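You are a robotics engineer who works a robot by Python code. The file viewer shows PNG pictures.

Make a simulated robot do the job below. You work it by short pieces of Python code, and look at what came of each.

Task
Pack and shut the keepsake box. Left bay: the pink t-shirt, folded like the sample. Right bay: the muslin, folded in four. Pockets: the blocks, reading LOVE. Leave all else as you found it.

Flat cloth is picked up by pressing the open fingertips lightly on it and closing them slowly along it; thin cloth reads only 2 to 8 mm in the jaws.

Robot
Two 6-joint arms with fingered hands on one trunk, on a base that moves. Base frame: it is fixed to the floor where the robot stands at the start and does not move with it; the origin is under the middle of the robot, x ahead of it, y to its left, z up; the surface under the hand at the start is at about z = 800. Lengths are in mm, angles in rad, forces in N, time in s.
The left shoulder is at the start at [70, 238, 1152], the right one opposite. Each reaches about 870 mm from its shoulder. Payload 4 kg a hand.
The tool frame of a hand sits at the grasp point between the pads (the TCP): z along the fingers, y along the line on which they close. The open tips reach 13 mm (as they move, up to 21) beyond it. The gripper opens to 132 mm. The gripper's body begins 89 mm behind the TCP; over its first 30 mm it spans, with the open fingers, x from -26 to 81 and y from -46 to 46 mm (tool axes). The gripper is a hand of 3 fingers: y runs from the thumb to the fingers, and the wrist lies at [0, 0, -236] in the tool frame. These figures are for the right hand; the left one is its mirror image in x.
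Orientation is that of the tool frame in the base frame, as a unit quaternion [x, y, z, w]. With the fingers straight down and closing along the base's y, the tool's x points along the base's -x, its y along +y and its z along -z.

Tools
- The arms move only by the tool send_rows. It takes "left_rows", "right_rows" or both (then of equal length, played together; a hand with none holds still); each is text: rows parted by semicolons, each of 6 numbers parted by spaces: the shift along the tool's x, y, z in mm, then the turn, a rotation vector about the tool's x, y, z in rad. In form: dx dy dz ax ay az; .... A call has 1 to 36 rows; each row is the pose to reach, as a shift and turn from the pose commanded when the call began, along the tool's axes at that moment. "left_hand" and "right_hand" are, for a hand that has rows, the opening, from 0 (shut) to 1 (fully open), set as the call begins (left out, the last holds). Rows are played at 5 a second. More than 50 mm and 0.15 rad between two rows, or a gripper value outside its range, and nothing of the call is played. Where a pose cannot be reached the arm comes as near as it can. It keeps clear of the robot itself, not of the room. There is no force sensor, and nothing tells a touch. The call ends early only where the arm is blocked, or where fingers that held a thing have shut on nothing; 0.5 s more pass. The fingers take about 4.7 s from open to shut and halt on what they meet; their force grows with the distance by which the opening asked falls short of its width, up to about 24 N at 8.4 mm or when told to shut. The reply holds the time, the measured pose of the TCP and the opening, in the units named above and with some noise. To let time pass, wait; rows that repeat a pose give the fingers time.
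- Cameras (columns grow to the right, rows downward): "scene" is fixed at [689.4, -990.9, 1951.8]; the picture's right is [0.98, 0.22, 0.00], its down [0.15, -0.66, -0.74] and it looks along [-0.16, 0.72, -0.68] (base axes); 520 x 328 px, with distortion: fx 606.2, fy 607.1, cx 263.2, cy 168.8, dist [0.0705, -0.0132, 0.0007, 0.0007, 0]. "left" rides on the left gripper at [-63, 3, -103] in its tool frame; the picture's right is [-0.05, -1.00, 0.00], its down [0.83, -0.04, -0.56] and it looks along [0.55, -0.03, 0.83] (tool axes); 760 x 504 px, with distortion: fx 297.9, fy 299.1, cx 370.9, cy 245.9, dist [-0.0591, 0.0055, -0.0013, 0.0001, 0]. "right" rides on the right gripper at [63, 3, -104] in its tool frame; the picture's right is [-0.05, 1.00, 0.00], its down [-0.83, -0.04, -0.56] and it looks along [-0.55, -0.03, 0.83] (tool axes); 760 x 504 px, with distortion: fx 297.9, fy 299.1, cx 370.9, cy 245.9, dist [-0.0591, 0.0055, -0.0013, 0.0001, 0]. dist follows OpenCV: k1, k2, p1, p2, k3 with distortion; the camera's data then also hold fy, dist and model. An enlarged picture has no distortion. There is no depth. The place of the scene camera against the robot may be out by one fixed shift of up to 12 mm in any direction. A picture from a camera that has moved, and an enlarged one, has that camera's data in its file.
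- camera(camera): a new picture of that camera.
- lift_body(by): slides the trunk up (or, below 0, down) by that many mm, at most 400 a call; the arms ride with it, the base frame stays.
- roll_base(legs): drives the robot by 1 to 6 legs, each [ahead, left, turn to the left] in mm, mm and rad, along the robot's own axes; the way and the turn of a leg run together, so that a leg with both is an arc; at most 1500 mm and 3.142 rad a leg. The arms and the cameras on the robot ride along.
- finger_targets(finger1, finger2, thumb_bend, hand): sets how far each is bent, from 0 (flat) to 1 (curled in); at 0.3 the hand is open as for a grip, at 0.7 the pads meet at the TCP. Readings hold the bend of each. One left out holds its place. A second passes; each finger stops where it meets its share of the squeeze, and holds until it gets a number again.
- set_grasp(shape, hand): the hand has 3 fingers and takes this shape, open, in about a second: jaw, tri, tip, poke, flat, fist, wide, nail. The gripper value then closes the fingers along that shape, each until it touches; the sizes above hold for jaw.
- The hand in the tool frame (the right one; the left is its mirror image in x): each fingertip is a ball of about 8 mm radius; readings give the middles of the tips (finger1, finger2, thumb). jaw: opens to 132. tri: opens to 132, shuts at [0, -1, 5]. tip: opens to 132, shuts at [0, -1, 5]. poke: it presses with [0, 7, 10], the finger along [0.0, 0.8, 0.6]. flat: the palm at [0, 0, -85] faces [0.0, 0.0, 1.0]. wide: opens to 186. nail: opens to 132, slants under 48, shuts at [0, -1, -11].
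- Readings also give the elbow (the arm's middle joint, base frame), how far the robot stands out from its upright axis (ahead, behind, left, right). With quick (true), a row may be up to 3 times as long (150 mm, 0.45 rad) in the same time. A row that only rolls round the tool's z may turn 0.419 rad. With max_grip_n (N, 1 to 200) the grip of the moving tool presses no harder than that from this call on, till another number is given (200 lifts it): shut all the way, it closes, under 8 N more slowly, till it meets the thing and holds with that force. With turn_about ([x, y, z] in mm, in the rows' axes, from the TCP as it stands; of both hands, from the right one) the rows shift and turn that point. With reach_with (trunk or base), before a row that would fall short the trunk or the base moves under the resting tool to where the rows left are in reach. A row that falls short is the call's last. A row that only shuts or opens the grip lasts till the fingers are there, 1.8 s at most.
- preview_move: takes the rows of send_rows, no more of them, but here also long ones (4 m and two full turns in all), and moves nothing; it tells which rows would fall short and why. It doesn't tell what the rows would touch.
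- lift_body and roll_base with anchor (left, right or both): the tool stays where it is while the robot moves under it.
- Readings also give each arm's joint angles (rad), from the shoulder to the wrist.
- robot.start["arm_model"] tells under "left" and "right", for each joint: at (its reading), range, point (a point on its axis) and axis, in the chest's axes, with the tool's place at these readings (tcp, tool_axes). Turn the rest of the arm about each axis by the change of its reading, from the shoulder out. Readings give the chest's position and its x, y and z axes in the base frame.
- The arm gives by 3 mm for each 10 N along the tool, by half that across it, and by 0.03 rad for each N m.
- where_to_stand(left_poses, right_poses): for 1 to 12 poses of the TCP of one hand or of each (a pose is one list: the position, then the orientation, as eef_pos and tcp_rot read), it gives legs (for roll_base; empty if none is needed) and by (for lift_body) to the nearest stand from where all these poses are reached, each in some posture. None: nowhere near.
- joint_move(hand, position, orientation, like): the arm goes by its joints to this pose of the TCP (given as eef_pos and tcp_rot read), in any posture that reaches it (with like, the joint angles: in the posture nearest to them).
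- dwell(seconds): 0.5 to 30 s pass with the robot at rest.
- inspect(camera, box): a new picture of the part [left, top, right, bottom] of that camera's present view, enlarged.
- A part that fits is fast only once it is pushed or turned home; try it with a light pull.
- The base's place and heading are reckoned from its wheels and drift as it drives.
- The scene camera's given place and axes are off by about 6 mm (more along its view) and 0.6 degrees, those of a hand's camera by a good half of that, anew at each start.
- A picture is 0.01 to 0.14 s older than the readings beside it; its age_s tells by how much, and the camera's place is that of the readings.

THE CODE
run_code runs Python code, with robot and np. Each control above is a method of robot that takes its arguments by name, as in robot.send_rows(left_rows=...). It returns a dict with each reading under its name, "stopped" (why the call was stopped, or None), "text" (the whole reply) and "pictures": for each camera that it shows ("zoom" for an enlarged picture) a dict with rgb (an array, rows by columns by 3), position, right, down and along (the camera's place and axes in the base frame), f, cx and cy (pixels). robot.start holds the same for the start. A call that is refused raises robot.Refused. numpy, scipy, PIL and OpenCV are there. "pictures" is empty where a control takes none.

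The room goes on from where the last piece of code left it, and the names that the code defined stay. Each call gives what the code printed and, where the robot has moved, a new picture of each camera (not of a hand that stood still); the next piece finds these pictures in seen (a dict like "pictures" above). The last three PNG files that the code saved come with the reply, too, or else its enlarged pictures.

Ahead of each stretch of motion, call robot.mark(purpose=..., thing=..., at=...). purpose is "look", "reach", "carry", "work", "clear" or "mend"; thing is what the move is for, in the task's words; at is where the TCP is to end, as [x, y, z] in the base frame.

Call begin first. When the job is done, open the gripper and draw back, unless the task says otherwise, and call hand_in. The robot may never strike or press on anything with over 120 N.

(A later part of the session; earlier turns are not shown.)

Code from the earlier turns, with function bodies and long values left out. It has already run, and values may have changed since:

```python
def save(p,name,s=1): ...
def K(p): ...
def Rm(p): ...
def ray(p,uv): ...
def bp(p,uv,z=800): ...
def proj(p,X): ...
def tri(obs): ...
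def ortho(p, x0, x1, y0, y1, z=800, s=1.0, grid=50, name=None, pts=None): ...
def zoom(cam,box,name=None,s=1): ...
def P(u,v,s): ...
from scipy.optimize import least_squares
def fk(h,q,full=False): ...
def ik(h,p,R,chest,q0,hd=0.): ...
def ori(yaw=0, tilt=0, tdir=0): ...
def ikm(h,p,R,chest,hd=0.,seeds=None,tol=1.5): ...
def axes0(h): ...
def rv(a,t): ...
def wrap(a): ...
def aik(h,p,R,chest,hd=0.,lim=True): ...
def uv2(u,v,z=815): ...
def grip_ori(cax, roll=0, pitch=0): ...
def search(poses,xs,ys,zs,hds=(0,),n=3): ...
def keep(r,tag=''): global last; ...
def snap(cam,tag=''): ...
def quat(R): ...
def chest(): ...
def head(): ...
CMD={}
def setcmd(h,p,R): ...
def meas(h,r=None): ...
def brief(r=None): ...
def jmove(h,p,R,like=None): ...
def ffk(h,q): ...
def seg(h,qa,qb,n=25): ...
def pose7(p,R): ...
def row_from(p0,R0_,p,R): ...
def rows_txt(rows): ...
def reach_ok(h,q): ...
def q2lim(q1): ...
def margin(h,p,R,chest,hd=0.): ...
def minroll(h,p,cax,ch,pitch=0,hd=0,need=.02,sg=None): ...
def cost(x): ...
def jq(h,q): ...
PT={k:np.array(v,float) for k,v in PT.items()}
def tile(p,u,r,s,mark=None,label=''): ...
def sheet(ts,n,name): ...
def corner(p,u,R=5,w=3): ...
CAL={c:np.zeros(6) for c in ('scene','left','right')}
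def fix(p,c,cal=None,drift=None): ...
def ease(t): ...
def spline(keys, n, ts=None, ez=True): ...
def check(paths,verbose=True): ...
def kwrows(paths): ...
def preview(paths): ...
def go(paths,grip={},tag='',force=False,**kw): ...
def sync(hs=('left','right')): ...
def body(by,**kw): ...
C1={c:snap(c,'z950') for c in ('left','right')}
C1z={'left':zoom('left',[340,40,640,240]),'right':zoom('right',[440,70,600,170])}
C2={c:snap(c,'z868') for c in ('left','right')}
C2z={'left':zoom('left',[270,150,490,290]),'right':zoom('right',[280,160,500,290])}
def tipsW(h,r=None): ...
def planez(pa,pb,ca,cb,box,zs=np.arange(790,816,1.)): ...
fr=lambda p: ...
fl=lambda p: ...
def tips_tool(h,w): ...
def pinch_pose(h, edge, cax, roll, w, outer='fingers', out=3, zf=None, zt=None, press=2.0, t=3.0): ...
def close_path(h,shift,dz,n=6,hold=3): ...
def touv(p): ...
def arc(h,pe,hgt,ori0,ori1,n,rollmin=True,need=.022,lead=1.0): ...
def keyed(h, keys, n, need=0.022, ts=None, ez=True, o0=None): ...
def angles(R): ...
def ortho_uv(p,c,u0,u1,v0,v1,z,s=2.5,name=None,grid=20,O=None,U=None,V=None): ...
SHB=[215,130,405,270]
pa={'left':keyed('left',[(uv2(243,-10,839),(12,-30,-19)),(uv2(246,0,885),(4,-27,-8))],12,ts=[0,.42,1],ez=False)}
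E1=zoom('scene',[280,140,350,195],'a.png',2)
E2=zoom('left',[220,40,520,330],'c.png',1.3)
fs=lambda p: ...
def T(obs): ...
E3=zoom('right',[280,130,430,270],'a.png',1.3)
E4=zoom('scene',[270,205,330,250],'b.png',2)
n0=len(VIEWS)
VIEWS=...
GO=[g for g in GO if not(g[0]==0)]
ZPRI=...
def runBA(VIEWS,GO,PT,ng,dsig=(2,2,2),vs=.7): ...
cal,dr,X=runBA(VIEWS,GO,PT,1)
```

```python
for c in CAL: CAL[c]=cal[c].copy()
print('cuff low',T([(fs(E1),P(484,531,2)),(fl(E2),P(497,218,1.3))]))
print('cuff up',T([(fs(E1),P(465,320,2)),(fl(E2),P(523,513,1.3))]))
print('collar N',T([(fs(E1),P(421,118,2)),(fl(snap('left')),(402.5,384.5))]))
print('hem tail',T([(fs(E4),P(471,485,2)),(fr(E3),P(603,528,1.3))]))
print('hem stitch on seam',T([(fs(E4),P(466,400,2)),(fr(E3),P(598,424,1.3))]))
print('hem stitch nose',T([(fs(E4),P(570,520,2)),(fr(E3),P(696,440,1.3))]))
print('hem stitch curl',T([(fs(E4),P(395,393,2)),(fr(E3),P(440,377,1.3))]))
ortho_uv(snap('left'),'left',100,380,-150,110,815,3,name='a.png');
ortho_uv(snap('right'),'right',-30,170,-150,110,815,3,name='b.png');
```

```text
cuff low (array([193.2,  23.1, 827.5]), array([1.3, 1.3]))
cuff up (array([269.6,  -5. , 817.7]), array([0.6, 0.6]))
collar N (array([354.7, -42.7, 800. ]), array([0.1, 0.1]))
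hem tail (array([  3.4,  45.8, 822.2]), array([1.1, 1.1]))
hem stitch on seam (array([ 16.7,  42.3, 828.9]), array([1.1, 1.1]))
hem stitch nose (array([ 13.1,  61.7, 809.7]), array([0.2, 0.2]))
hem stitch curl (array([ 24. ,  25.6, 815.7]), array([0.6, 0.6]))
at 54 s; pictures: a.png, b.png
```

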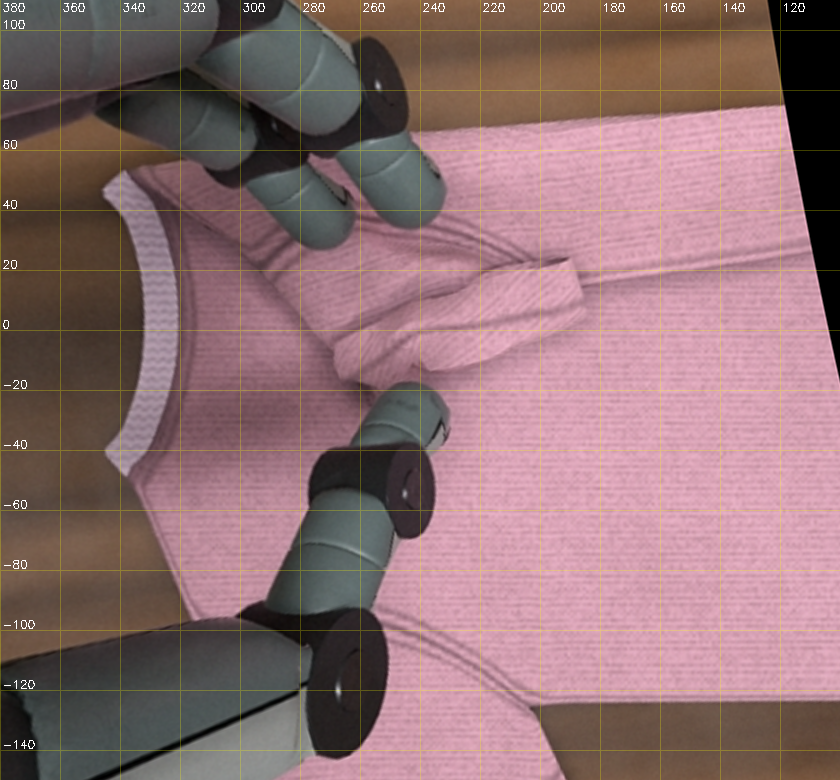

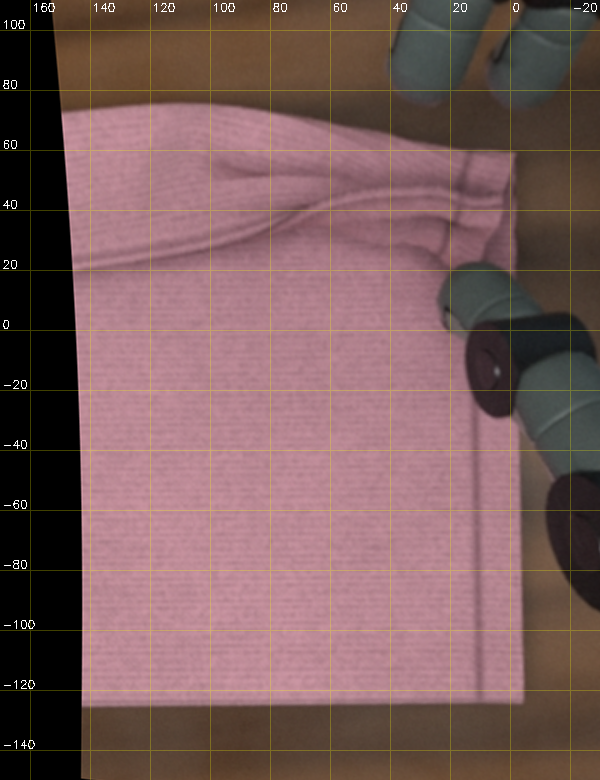

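```python
def by_tip(h,ball,o,w=31,which='low'):
    R=grip_ori(*o); Q=tips_tool(h,w)@R.T
    q=Q[2] if which=='thumb' else Q[int(np.argmin(Q[:2,2]))] if which=='low' else Q[:2].mean(0)
    return (np.array(ball,float)-q,o)
kl=[by_tip('left',uv2(256,44,842),(12,-26,5)),by_tip('left',uv2(250,30,823),(14,-26,7)),by_tip('left',uv2(230,-15,821),(14,-29,7)),by_tip('left',uv2(210,-60,821),(14,-31,7))]
kr=[by_tip('right',uv2(17,72,842),(-8.5,23,5)),by_tip('right',uv2(17,62,823),(-8.5,23,7)),by_tip('right',uv2(18,20,821),(-8.5,24,7)),by_tip('right',uv2(18,-22,821),(-8.5,25,7))]
ts=[0,.25,.4,.7,1]
pa={'left':keyed('left',kl,22,ts=ts),'right':keyed('right',kr,22,ts=ts)}
check(pa)
robot.mark(purpose='work',thing='pink t-shirt',at=pa['left'][-1][0].tolist())
go(pa,tag='brush1')
ortho_uv(snap('left'),'left',100,380,-150,110,812,3,name='a.png');
ortho_uv(snap('right'),'right',-30,170,-150,110,812,3,name='b.png');
zoom('scene',SHB,'c.png',2);
```

```text
left extra roll [0. 0. 0. 0. 0. 0. 0. 0. 0. 0. 0. 1. 1. 1. 2. 2. 3. 3. 4. 4. 4. 4.]
right extra roll [0. 0. 0. 0. 0. 0. 0. 0. 0. 0. 0. 0. 0. 0. 0. 1. 1. 1. 1. 1. 2. 2.]
left n 22 min margin 0.026 at 21 step 10.7 0.046
right n 22 min margin 0.032 at 18 step 9.5 0.054
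left n 22 min margin 0.026 at 21 step 10.7 0.046
right n 22 min margin 0.032 at 18 step 9.5 0.054
t 58.7 stopped None base [129.6, 115.2, -0.002] chest [130.9, 115.2, 1341.4]
  left [457.8 185.9 833.2] w 30.8 err [ 0.48  0.2  -0.99] [ 6.  3. -8.] q [-0.307, -0.136, 0.0, 1.965, 0.485, -1.634, 0.271] tips [[-11.6, 23.8, 5.3], [12.0, 23.7, 4.8], [0.2, -24.0, 3.1]]
  right [464.5  15.6 832.5] w 32.0 err [-1.02  0.47 -0.83] [ 2.  4. -1.] q [-0.225, -0.12, 0.0, 1.948, 0.372, -1.766, 0.22] tips [[12.2, 22.9, 4.9], [-12.1, 24.2, 5.7], [0.6, -25.2, 4.4]]
at 59 s; pictures: scene, right, left, a.png, b.png, c.png
```

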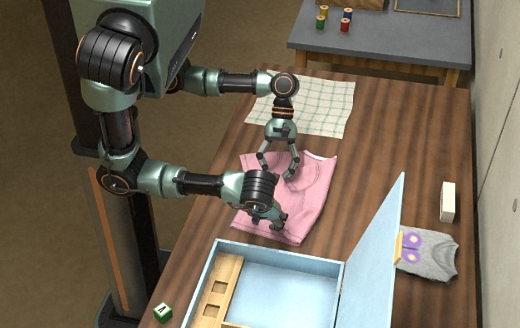

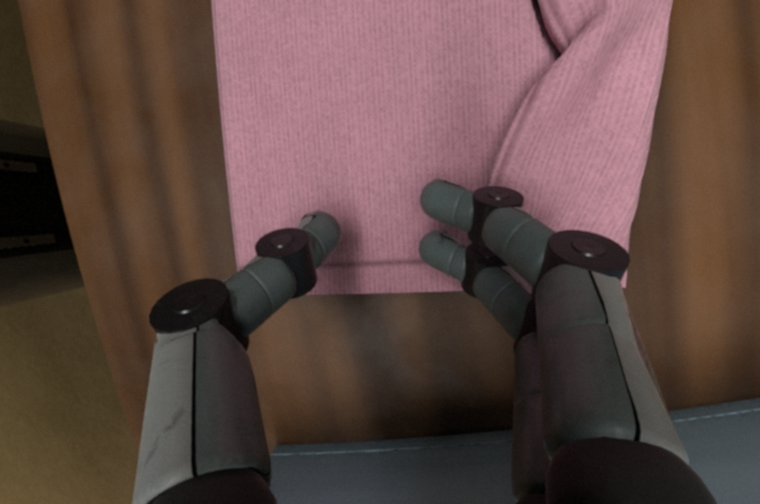

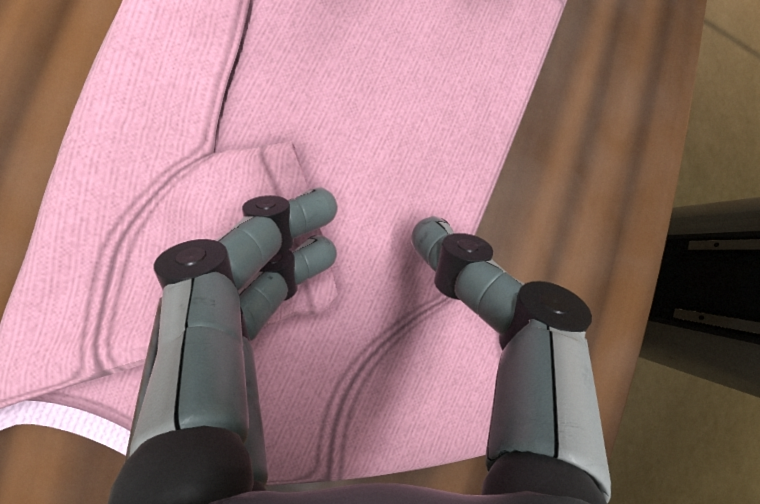

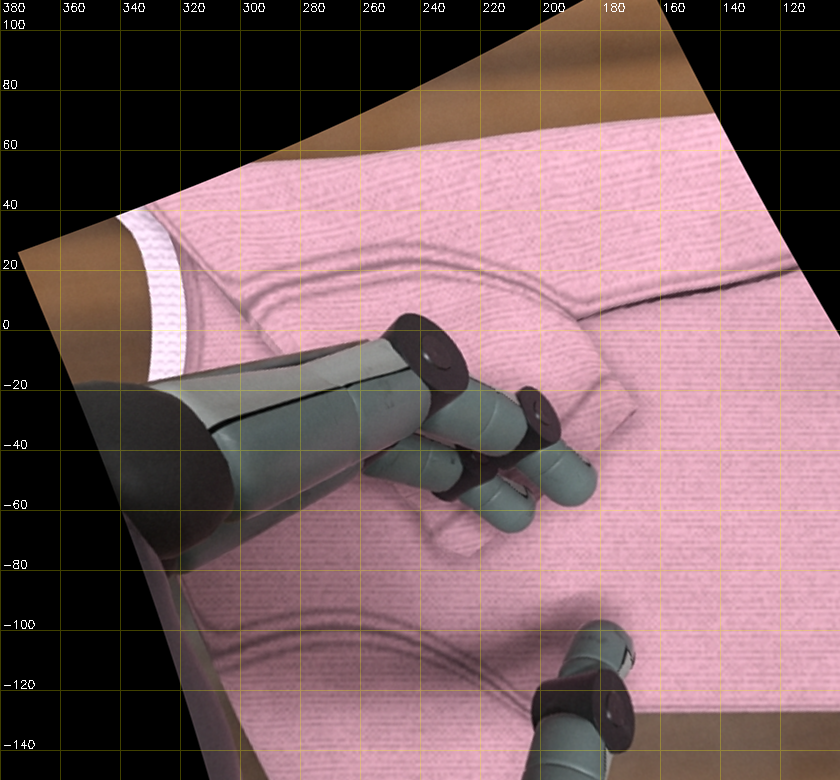

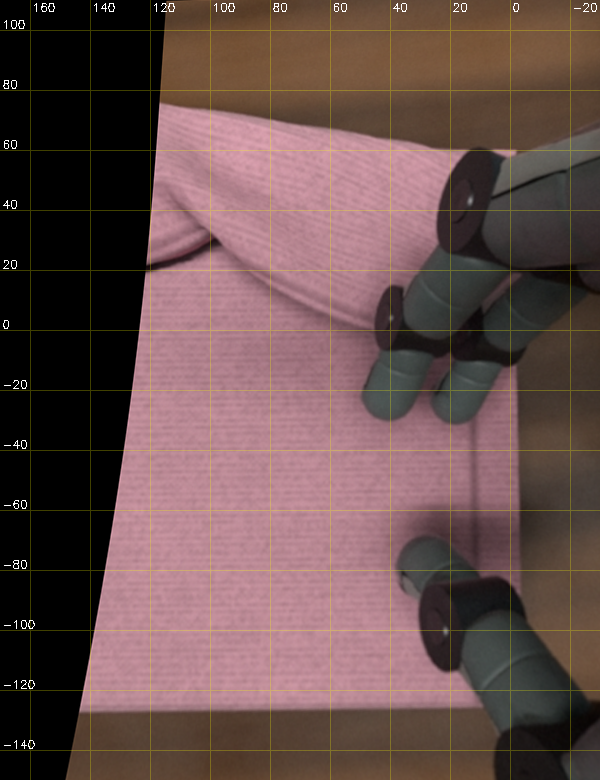

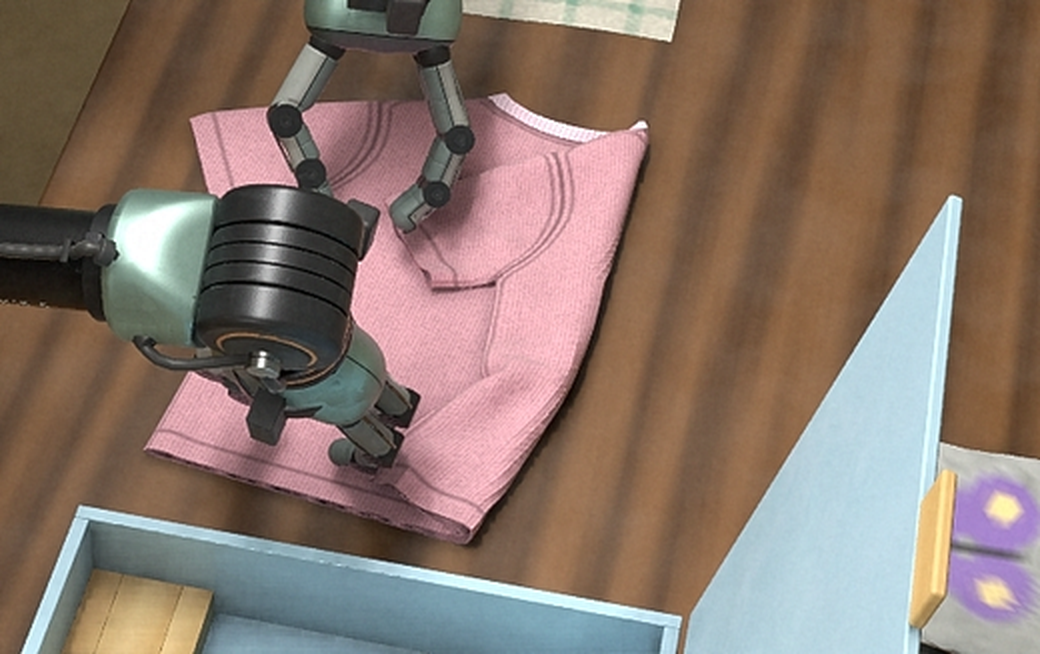

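```python
ortho_uv(zoom('scene',SHB),'scene',-40,380,-230,130,807,name='a.png');
zoom('scene',[290,140,360,200],'b.png',2);
```

```text
at 59 s; pictures: a.png, b.png
```

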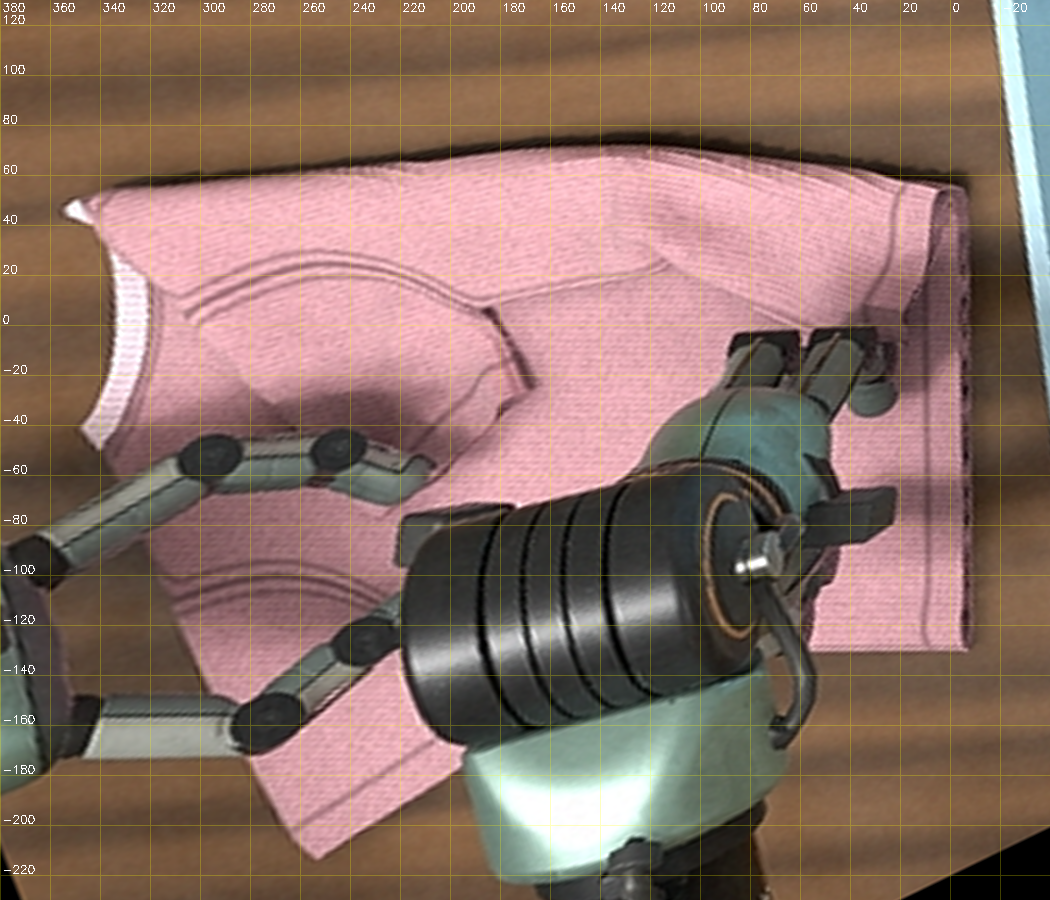

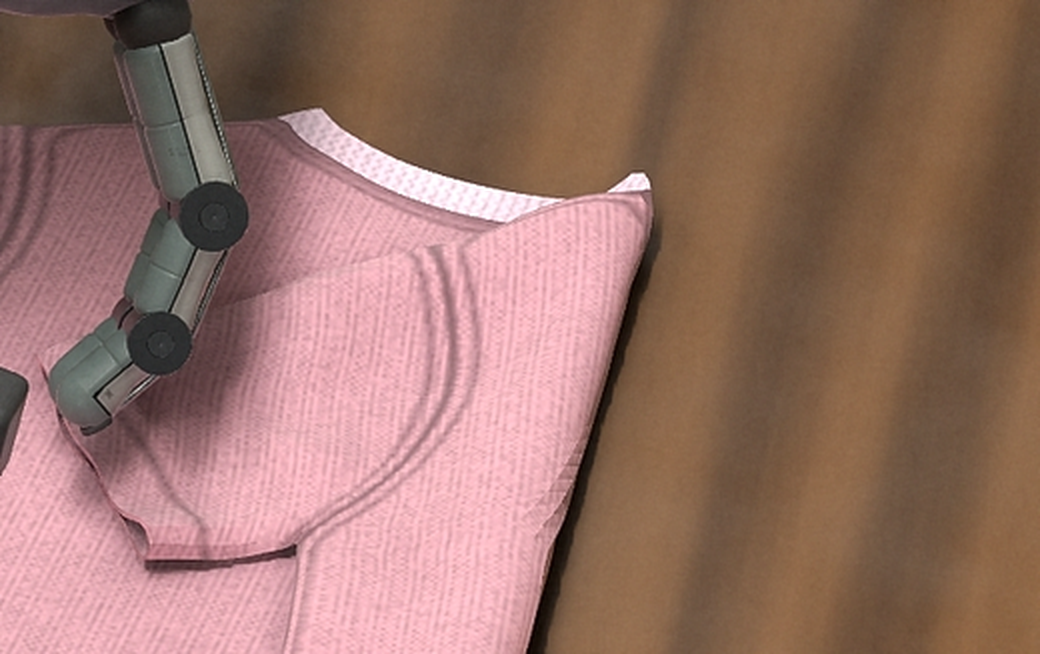

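```python
for bx in (-100,-140,-180):
  for by in (125,140):
   for z in (1300,1340,1380):
    ch=(bx,by,z)
    print(ch,'pinch R',minroll('right',uv2(22,-109),-8.5,ch,-3),'L',minroll('left',np.array([360,247,815]),22,ch,-3),
      'mid',minroll('right',uv2(24,-70,850),-8.5,ch,0),minroll('left',uv2(258,-80,890),-8.5,ch,-5),
      'end',minroll('right',uv2(26,-38,834),-8.5,ch,10),[minroll('left',uv2(264,-14,834),-30,ch,p) for p in (10,0,-10,-20)],
      'brush',minroll('right',uv2(20,45,834),-8.5,ch,-20),[minroll('left',uv2(225,85,834),-30,ch,p) for p in (-20,-30,-40)])
```

```text
(-100, 125, 1300) pinch R 22 L 22 mid 15 9 end 0 [None, 0, 0, 0] brush 5 [None, 0, 0]
(-100, 125, 1340) pinch R 20 L 21 mid 14 8 end 0 [None, 0, 0, 0] brush 3 [None, None, 0]
(-100, 125, 1380) pinch R 19 L 19 mid 12 7 end 4 [None, None, 0, 0] brush 0 [None, None, None]
(-100, 140, 1300) pinch R 18 L 27 mid 11 12 end 0 [None, 0, 0, 1] brush 1 [None, 0, 0]
(-100, 140, 1340) pinch R 17 L 25 mid 10 11 end 0 [None, None, 0, 0] brush 0 [None, None, 0]
(-100, 140, 1380) pinch R 15 L 23 mid 8 10 end 2 [None, None, 0, 0] brush 0 [None, None, None]
(-140, 125, 1300) pinch R 17 L 20 mid 7 2 end 5 [None, None, 0, 0] brush 0 [None, None, None]
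(-140, 125, 1340) pinch R 16 L 19 mid 5 1 end None [None, None, None, 0] brush 0 [None, None, None]
(-140, 125, 1380) pinch R 14 L 17 mid 2 0 end None [None, None, None, 0] brush None [None, None, None]
(-140, 140, 1300) pinch R 14 L 25 mid 3 5 end 3 [None, None, 0, 0] brush 0 [None, None, None]
(-140, 140, 1340) pinch R 12 L 23 mid 1 4 end None [None, None, None, 0] brush 0 [None, None, None]
(-140, 140, 1380) pinch R 10 L 21 mid 0 2 end None [None, None, None, 0] brush 11 [None, None, None]
(-180, 125, 1300) pinch R 10 L 17 mid 0 0 end None [None, None, None, 0] brush 12 [None, None, None]
(-180, 125, 1340) pinch R 8 L 15 mid 0 0 end None [None, None, None, None] brush None [None, None, None]
(-180, 125, 1380) pinch R 2 L 13 mid 3 0 end None [None, None, None, None] brush None [None, None, None]
(-180, 140, 1300) pinch R 6 L 22 mid 0 0 end None [None, None, None, 0] brush 9 [None, None, None]
(-180, 140, 1340) pinch R 3 L 20 mid 0 0 end None [None, None, None, None] brush None [None, None, None]
(-180, 140, 1380) pinch R 0 L 18 mid 1 0 end None [None, None, None, None] brush None [None, None, None]
at 59 s; pictures: none, as the robot has not moved
```

```python
pa={'left':keyed('left',[(np.array([430,225,880.]),(10,-30,-3))],7),'right':keyed('right',[(np.array([450,18,875.]),(-8.5,27,-3))],7)}
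for bx in (130,60,0,-60,-130): print([margin(h,*pa[h][-1],(bx,118,1341))[0] for h in pa])
robot.mark(purpose='reach',thing='pink t-shirt',at=[360,247,865])
go(pa,tag='lift off')
def roll(dx,dy,dh=0,**kw):
    r=keep(robot.roll_base(legs=[[float(dx),float(dy),float(dh)]],**kw),'roll'); sync(); brief(); return r
roll(-262,4,anchor='both');
```

```text
right extra roll [1. 1. 2. 3. 4. 4. 5.]
[0.043, 0.063]
[0.074, 0.088]
[0.094, 0.105]
[0.11, 0.118]
[0.151, 0.174]
left n 7 min margin 0.029 at 0 step 12.6 0.04
right n 7 min margin 0.036 at 4 step 8.5 0.036
t 60.7 stopped None base [129.6, 115.2, -0.002] chest [130.7, 115.3, 1341.5]
  left [430.3 225.6 879.1] w 30.8 err [ 0.3  0.6 -0.9] [ 1. -0. -4.] q [-0.457, -0.089, 0.0, 2.258, 0.435, -1.667, 0.185] tips [[-11.6, 23.8, 5.3], [12.0, 23.7, 4.8], [0.2, -24.0, 3.1]]
  right [448.8  18.6 875.4] w 32.0 err [-1.2  0.6  0.4] [3. 3. 2.] q [-0.389, -0.11, 0.0, 2.185, 0.454, -1.674, 0.161] tips [[12.2, 22.9, 4.9], [-12.1, 24.2, 5.7], [0.6, -25.2, 4.4]]
t 66.3 stopped None base [-135.5, 120.3, 0.003] chest [-128.7, 117.6, 1341.4]
  left [430.3 223.3 877.8] w 30.8 err [0. 0. 0.] [0. 0. 0.] q [0.372, -0.042, 0.0, 1.388, 0.466, -1.602, 0.22] tips [[-11.6, 23.8, 5.3], [12.0, 23.7, 4.8], [0.2, -24.0, 3.1]]
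  right [450.   16.7 874.4] w 32.0 err [0. 0. 0.] [0. 0. 0.] q [0.445, -0.031, 0.0, 1.255, 0.517, -1.555, 0.175] tips [[12.2, 22.9, 4.9], [-12.1, 24.2, 5.7], [0.6, -25.2, 4.4]]
at 66 s; pictures: scene, right, left
```

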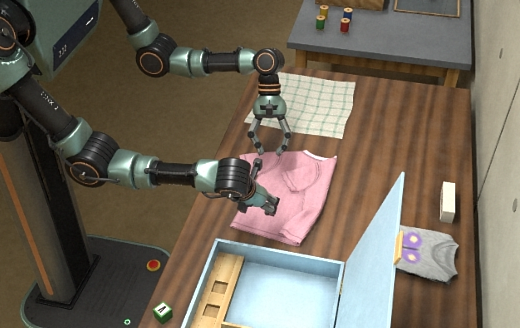

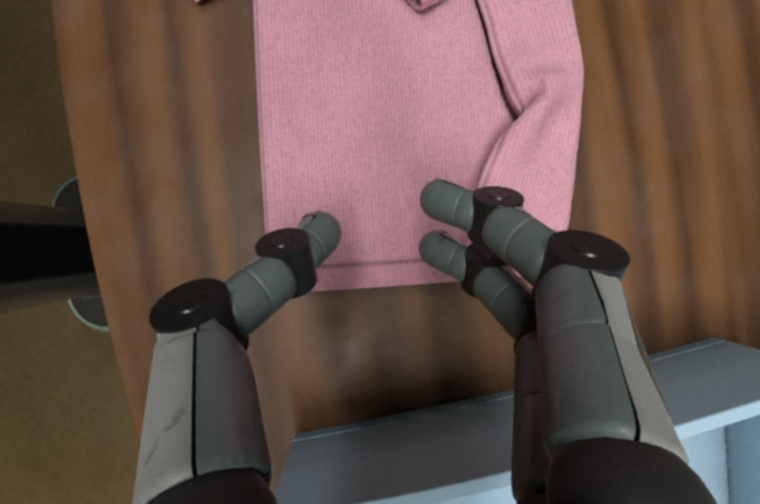

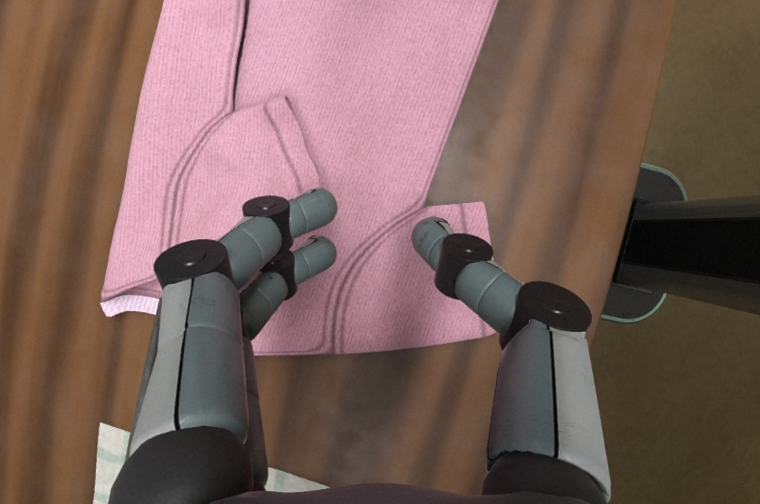

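```python
ortho_uv(snap('left'),'left',100,380,-240,100,804,2.8,name='a.png');
ortho_uv(snap('right'),'right',-40,200,-200,100,804,2.8,name='b.png');
ortho_uv(zoom('scene',SHB),'scene',-40,380,-230,130,804,name='c.png');
print(touv(bp(fl(snap('left')),(483.5,201.5),803.5)),touv(X['cufNl']),touv(X['cufNu']),touv(X['hemN']))
```

```text
[ 182.32 -169.54] [ 185.85 -173.55] [ 257.83 -218.96] [  -2.62 -136.02]
at 66 s; pictures: a.png, b.png, c.png
```

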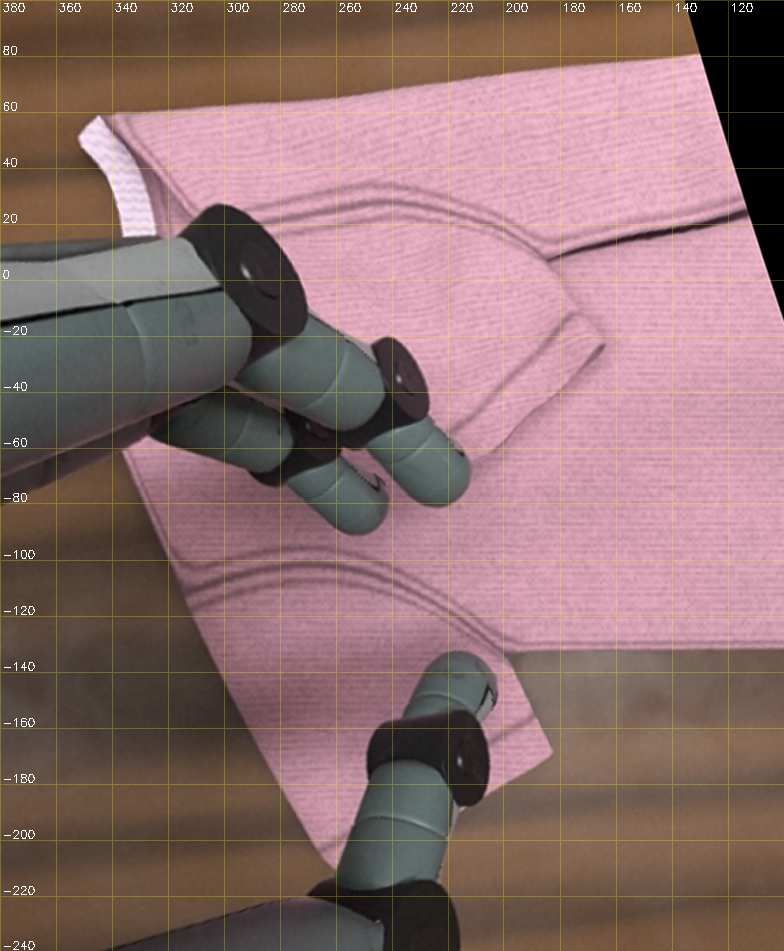

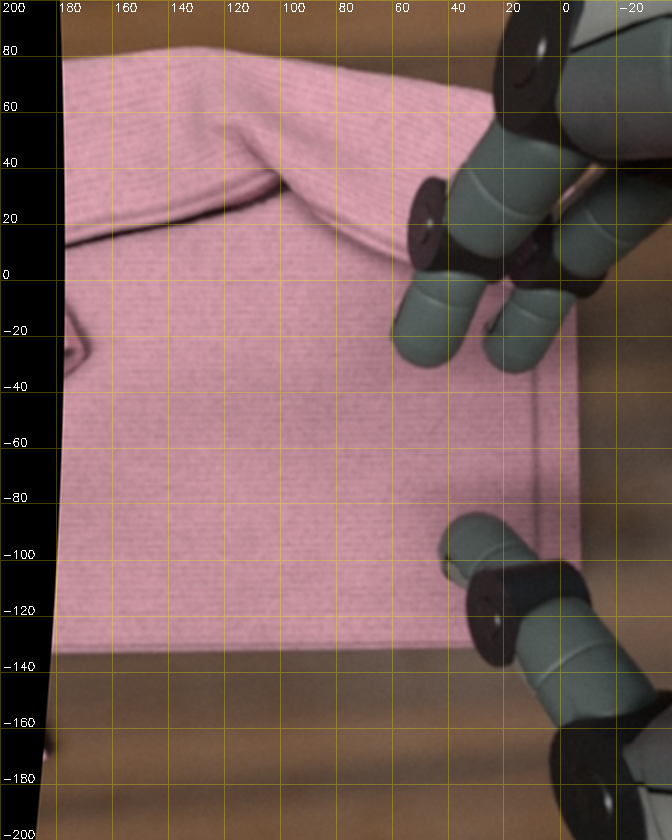

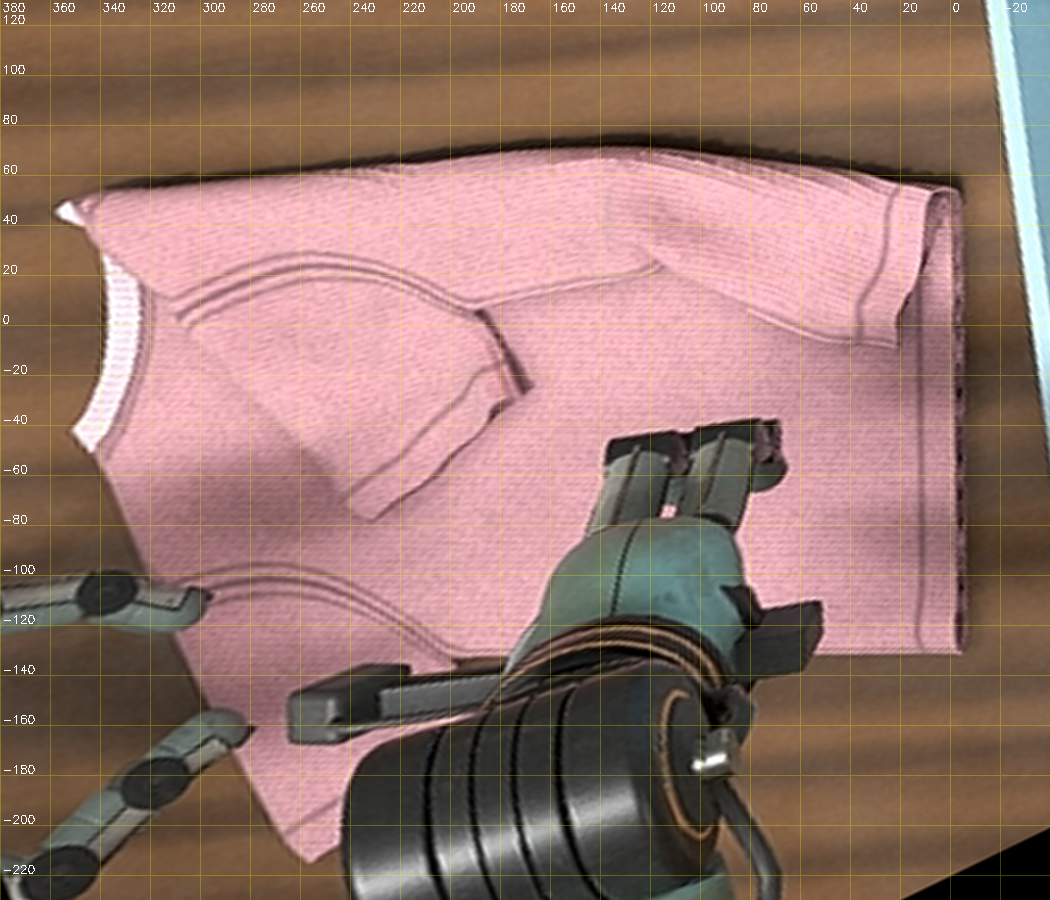

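```python
TZ=800.5
pL,RL,aL=pinch_pose('left',uv2(229,-198),8,-15,31,outer='thumb',out=5,press=1.5,t=2.5); print(pL,aL,margin('left',pL,RL,chest(),head()))
pR,RR,aR=pinch_pose('right',uv2(22,-131.5),-8.5,17,31,outer='thumb',out=5,press=1.5,t=2.5); print(pR,aR,margin('right',pR,RR,chest(),head()))
pa={'left':keyed('left',[(pL+[10,-2,32],(8,-17,aL)),(pL+[0,0,10],(8,-15,aL)),(pL,(8,-15,aL))],14,ts=[0,.5,.8,1],need=.005),
    'right':keyed('right',[(pR+[8,0,32],(-8.5,20,aR)),(pR+[0,0,10],(-8.5,17,aR)),(pR,(-8.5,17,aR))],14,ts=[0,.5,.8,1],need=.005)}
check(pa);print(preview(pa))
```

```text
[362.28 241.47 814.18] -7.49999999999968 (-0.006, array([ 0.12, -0.17,  0.  ,  1.57,  0.07, -1.53,  0.13]))
[397.46  19.17 814.36] -7.899999999999686 (-0.025, array([ 0.23, -0.19,  0.  ,  1.42,  0.08, -1.47,  0.16]))
left extra roll [0. 0. 0. 0. 1. 1. 1. 2. 2. 2. 2. 2. 2. 1.]
right extra roll [0. 0. 0. 1. 1. 2. 2. 3. 4. 4. 4. 4. 4. 4.]
left n 14 min margin 0.005 at 13 step 11.6 0.041
right n 14 min margin 0.01 at 9 step 9.0 0.036
True
at 66 s; pictures: scene
```

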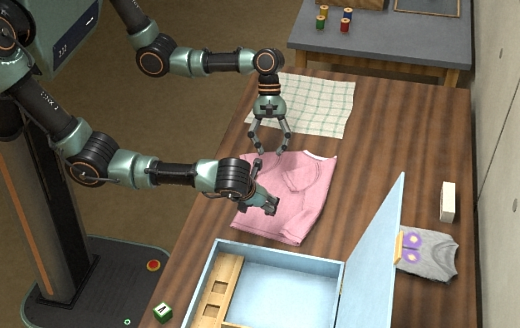

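```python
pL,RL,aL=pinch_pose('left',uv2(229,-198),8,-17,31,outer='thumb',out=5,press=1.5,t=2.5); print(pL,aL,margin('left',pL,RL,chest(),head()))
pR,RR,aR=pinch_pose('right',uv2(22,-131.5),-8.5,21.5,31,outer='thumb',out=5,press=1.5,t=2.5); print(pR,aR,margin('right',pR,RR,chest(),head()))
pa={'left':keyed('left',[(pL+[10,-2,32],(8,-19,aL)),(pL+[0,0,10],(8,-17.5,aL)),(pL,(8,-17,aL))],14,ts=[0,.5,.8,1],need=.003),
    'right':keyed('right',[(pR+[8,0,32],(-8.5,23,aR)),(pR+[0,0,10],(-8.5,22,aR)),(pR,(-8.5,21.5,aR))],14,ts=[0,.5,.8,1],need=.003)}
robot.mark(purpose='reach',thing='pink t-shirt',at=pL.tolist())
go(pa,tag='touch near')
for h in ('left','right'): print(h,tipsW(h))
```

```text
[362.22 241.6  814.36] -7.899999999999686 (0.015, array([ 0.11, -0.15,  0.  ,  1.57,  0.13, -1.51,  0.12]))
[397.29  18.89 814.64] -8.999999999999702 (0.016, array([ 0.2 , -0.15,  0.  ,  1.44,  0.2 , -1.43,  0.13]))
left n 14 min margin 0.015 at 12 step 11.6 0.038
right n 14 min margin 0.016 at 12 step 9.0 0.036
t 69.5 stopped None base [-135.4, 120.3, 0.003] chest [-132.2, 117.6, 1341.7]
  left [361.5 241.  818. ] w 31.2 err [-0.72 -0.6   3.64] [-5.  2. -2.] q [0.119, -0.141, 0.0, 1.583, 0.14, -1.527, 0.127] tips [[-11.6, 23.8, 5.3], [12.0, 23.7, 4.8], [0.6, -23.0, 4.3]]
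  right [396.5  19.4 818.7] w 31.2 err [-0.79  0.51  4.06] [1. 1. 2.] q [0.211, -0.152, 0.0, 1.445, 0.201, -1.449, 0.129] tips [[12.2, 22.9, 4.9], [-12.1, 24.2, 5.7], [-0.4, -23.7, 3.6]]
left [[386.82 231.75 819.62]
 [384.47 254.32 813.12]
 [339.6  237.24 810.65]]
right [[420.81  29.1  822.17]
 [420.31   6.62 812.82]
 [374.01  23.68 811.57]]
at 70 s; pictures: scene, right, left
```

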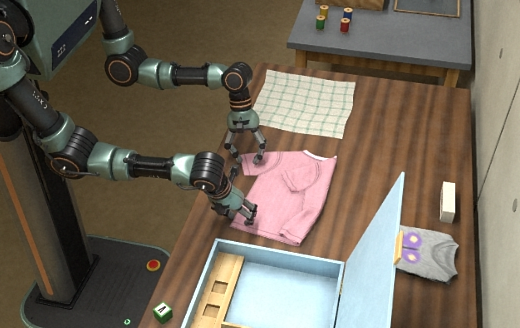

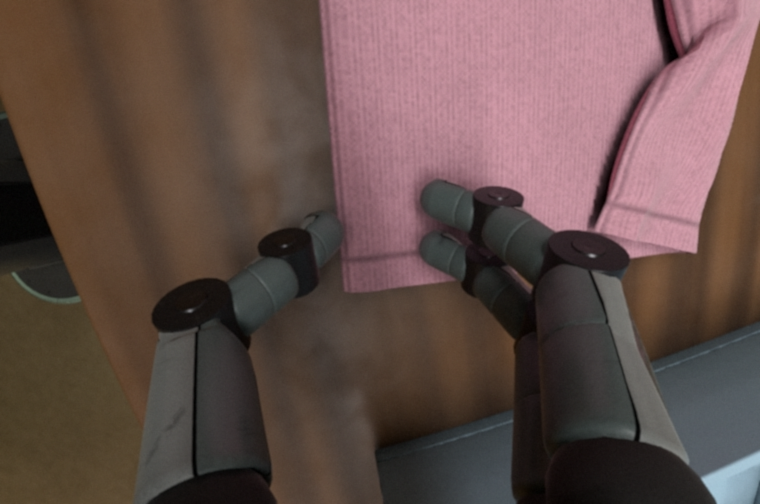

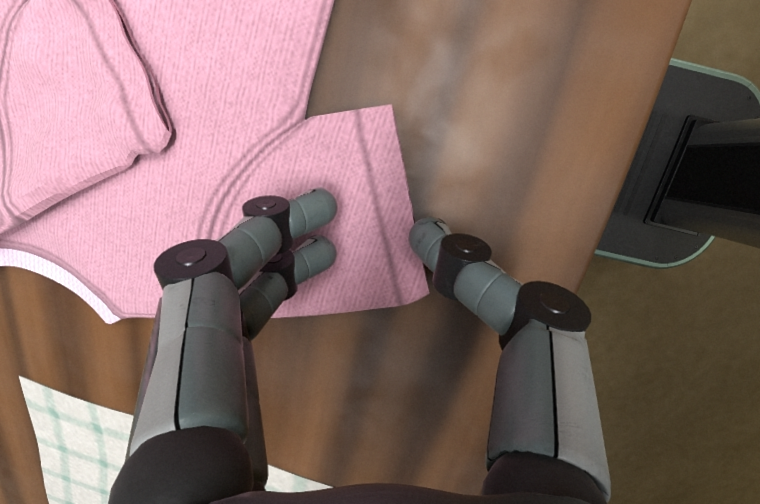

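```python
robot.mark(purpose='work',thing='pink t-shirt',at=CMD['left'][0].tolist())
go({'left':close_path('left',14,1.2),'right':close_path('right',14,1.5)},{'left':0,'right':0},'close near',force=True)
for h in ('left','right'): print(h,tipsW(h),touv(CMD[h][0]))
zoom('left',[290,130,470,300],'a.png');zoom('right',[290,130,470,300],'b.png');zoom('scene',[210,140,300,240],'c.png',2);
```

```text
left n 9 min margin 0.019 at 0 step 2.4 0.0
right n 9 min margin 0.02 at 0 step 2.5 0.0
t 71.7 stopped None base [-135.3, 120.3, 0.003] chest [-129.7, 117.5, 1341.5]
  left [377.6 243.7 818.2] w 0.0 err [1.52 0.15 2.64] [-2. -4. -2.] q [0.159, -0.129, 0.0, 1.538, 0.148, -1.513, 0.131] tips [[-11.0, -3.6, 3.2], [11.9, 5.5, 5.7], [0.2, -3.9, 3.9]]
  right [412.5  17.5 818.5] w 0.0 err [1.37 0.68 2.36] [-1. -6.  3.] q [0.253, -0.141, 0.0, 1.393, 0.208, -1.429, 0.127] tips [[12.2, 0.1, 5.2], [-12.0, -0.3, 4.5], [0.1, 0.3, 2.9]]
left [[375.61 231.86 817.88]
 [382.91 254.22 810.11]
 [374.44 242.29 813.9 ]] [ 239.57 -166.48]
right [[414.57  30.59 818.15]
 [412.21   7.92 809.98]
 [413.39  18.54 815.92]] [ 20.48 -98.41]
at 72 s; pictures: scene, right, left, a.png, b.png, c.png
```

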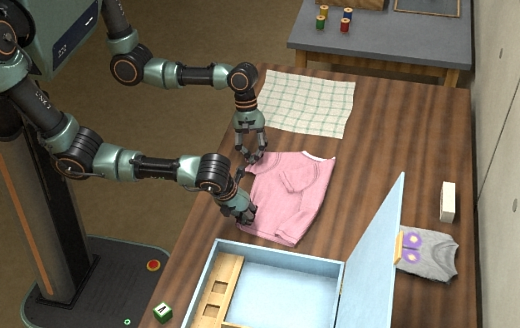

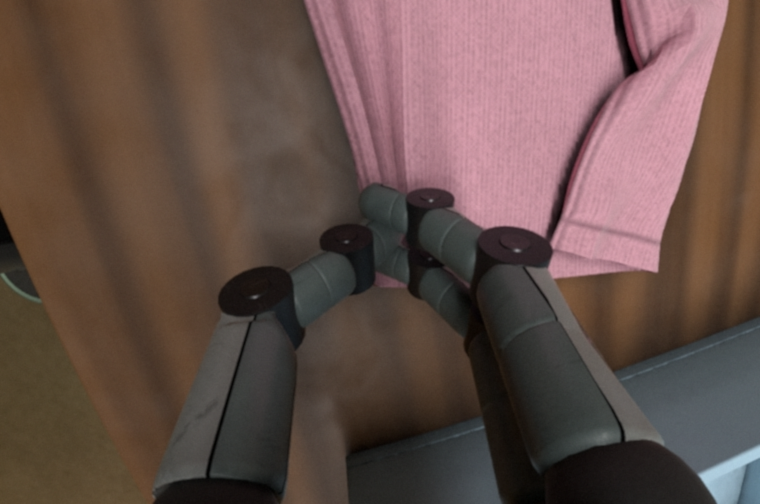

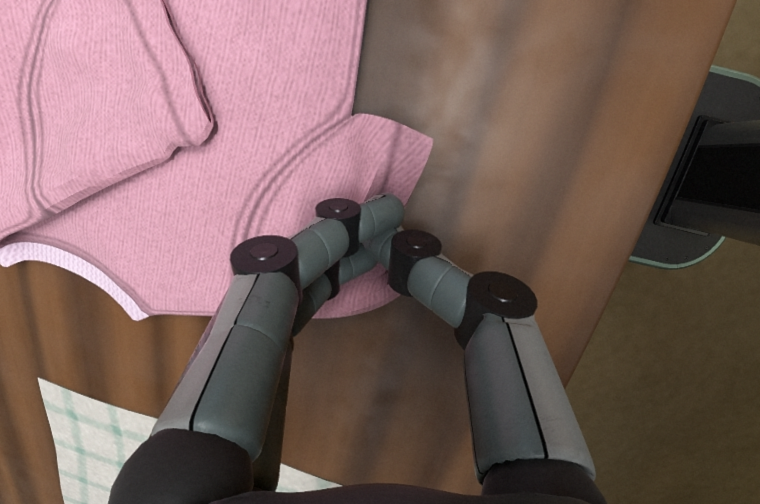

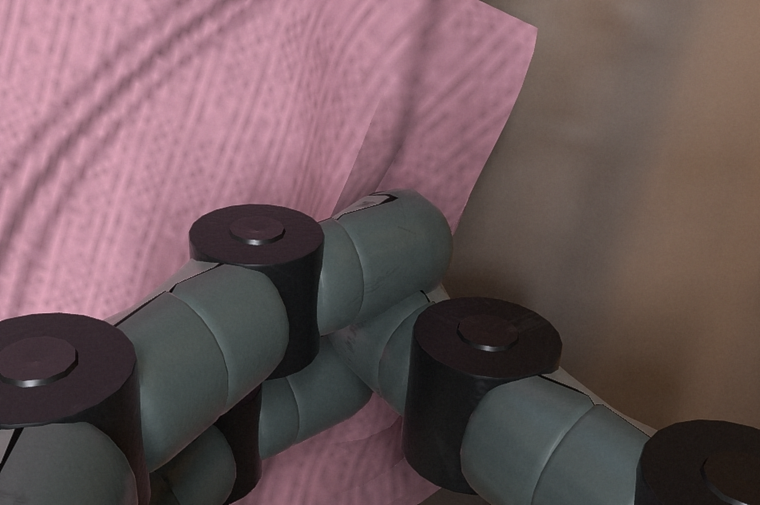

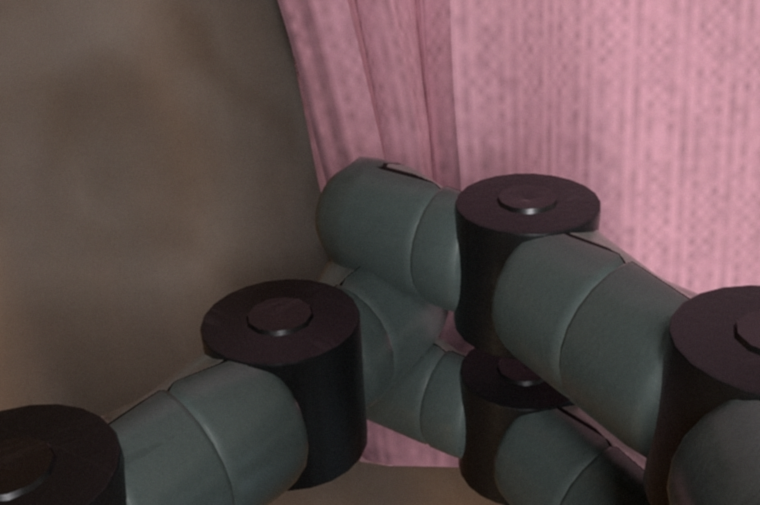

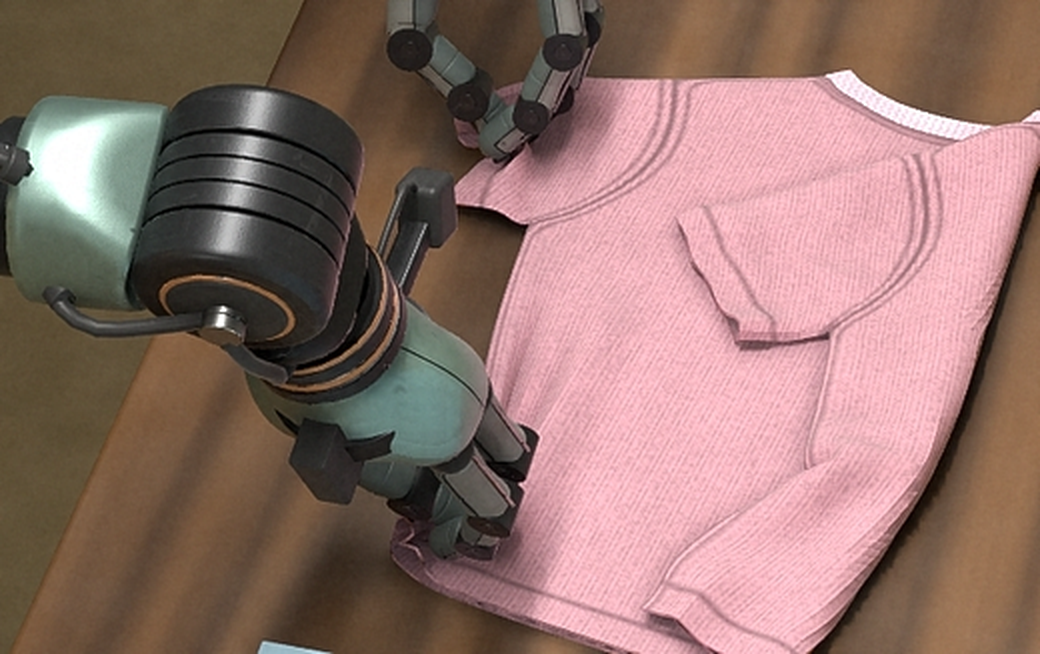

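```python
pa={'left':keyed('left',[(uv2(243,-140,862),(2,-17,-8)),(uv2(248,-88,893),(-12,-14,-8)),(uv2(251,-48,876),(-22,-12,-10)),(uv2(253,-12,836),(-30,-10,-12))],22,ts=[0,.27,.55,.77,1]),
    'right':keyed('right',[(uv2(21,-90,838),(-8.5,20,-4)),(uv2(22,-74,847),(-8.5,18,2)),(uv2(23,-58,843),(-8.5,16,5)),(uv2(24,-42,833),(-8.5,14,8))],22,ts=[0,.27,.55,.77,1])}
check(pa);print(preview(pa)); PA=pa
robot.mark(purpose='work',thing='pink t-shirt',at=pa['left'][-1][0].tolist())
go({h:v[:7] for h,v in PA.items()},tag='fold2 up')
zoom('scene',[210,130,310,245],'c.png',2);
```

```text
left n 22 min margin -0.038 at 21 step 14.4 0.059
right n 22 min margin 0.03 at 0 step 4.5 0.025
True
left n 7 min margin 0.027 at 1 step 10.0 0.027
right n 7 min margin 0.03 at 0 step 3.9 0.019
t 73.8 stopped None base [-135.3, 120.3, 0.003] chest [-128.3, 117.6, 1341.4]
  left [402.5 243.  861.8] w 0.0 err [ 0.36 -0.06  0.47] [-1.  1.  3.] q [0.271, -0.122, 0.0, 1.534, 0.171, -1.646, 0.07] tips [[-11.0, -3.6, 3.2], [11.9, 3.2, 6.3], [0.4, -3.5, 4.7]]
  right [419.9  16.1 838. ] w 0.0 err [ 0.57 -0.01  0.23] [-3. -1. -4.] q [0.342, -0.141, 0.0, 1.347, 0.194, -1.555, 0.187] tips [[12.2, 3.3, 5.0], [-12.4, 2.1, 4.5], [0.2, -3.4, 4.2]]
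at 74 s; pictures: scene, right, left, c.png
```

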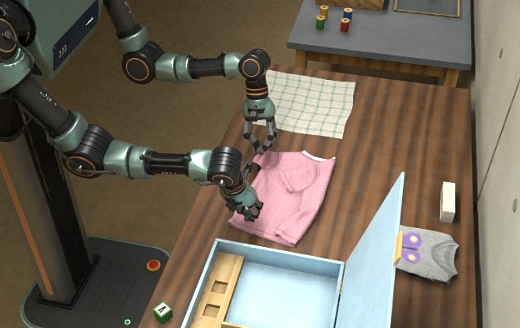

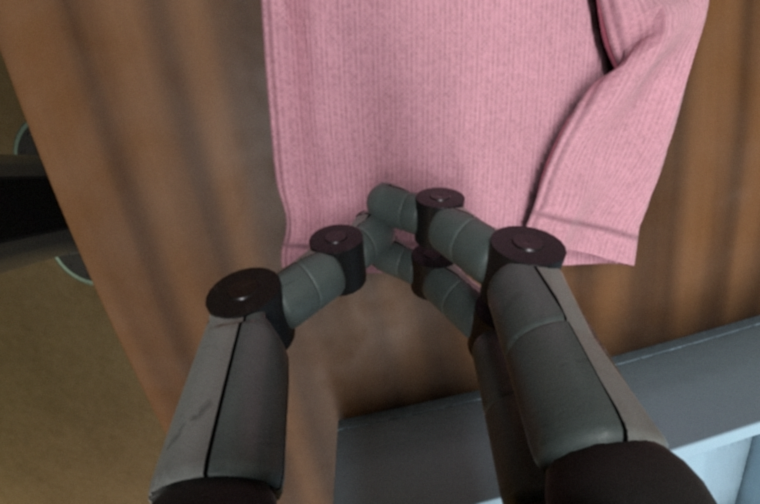

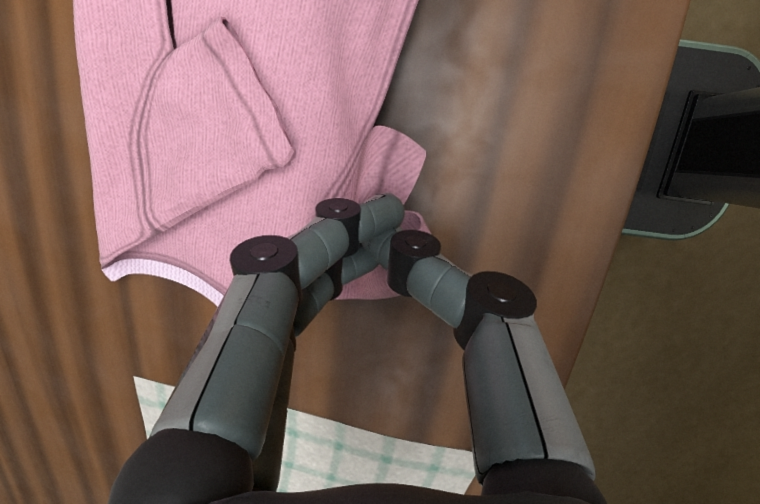

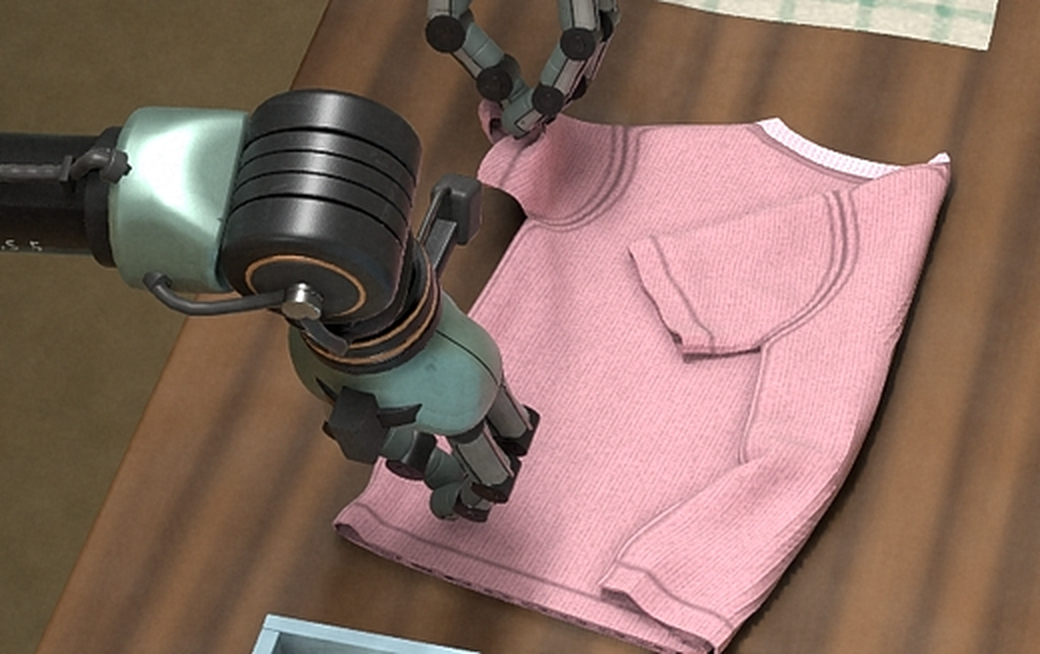

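```python
for dy in (40,55,70):
    ch=chest()+[0,dy,0]
    print(dy,minroll('left',CMD['left'][0],2,ch,-8),minroll('right',uv2(22,-112),-8.5,ch,-4),minroll('right',uv2(22,-98),-8.5,ch,-4),[minroll('left',uv2(253,-12,836),-25,ch,p) for p in (-10,-20)])
ortho_uv(snap('right'),'right',-40,200,-200,100,804,2.8,name='b.png');
ortho_uv(zoom('scene',SHB),'scene',-40,380,-230,130,804,name='c.png');
```

```text
40 25 10 8 [0, 0]
55 29 7 4 [None, 2]
70 33 3 0 [None, 5]
at 74 s; pictures: b.png, c.png
```

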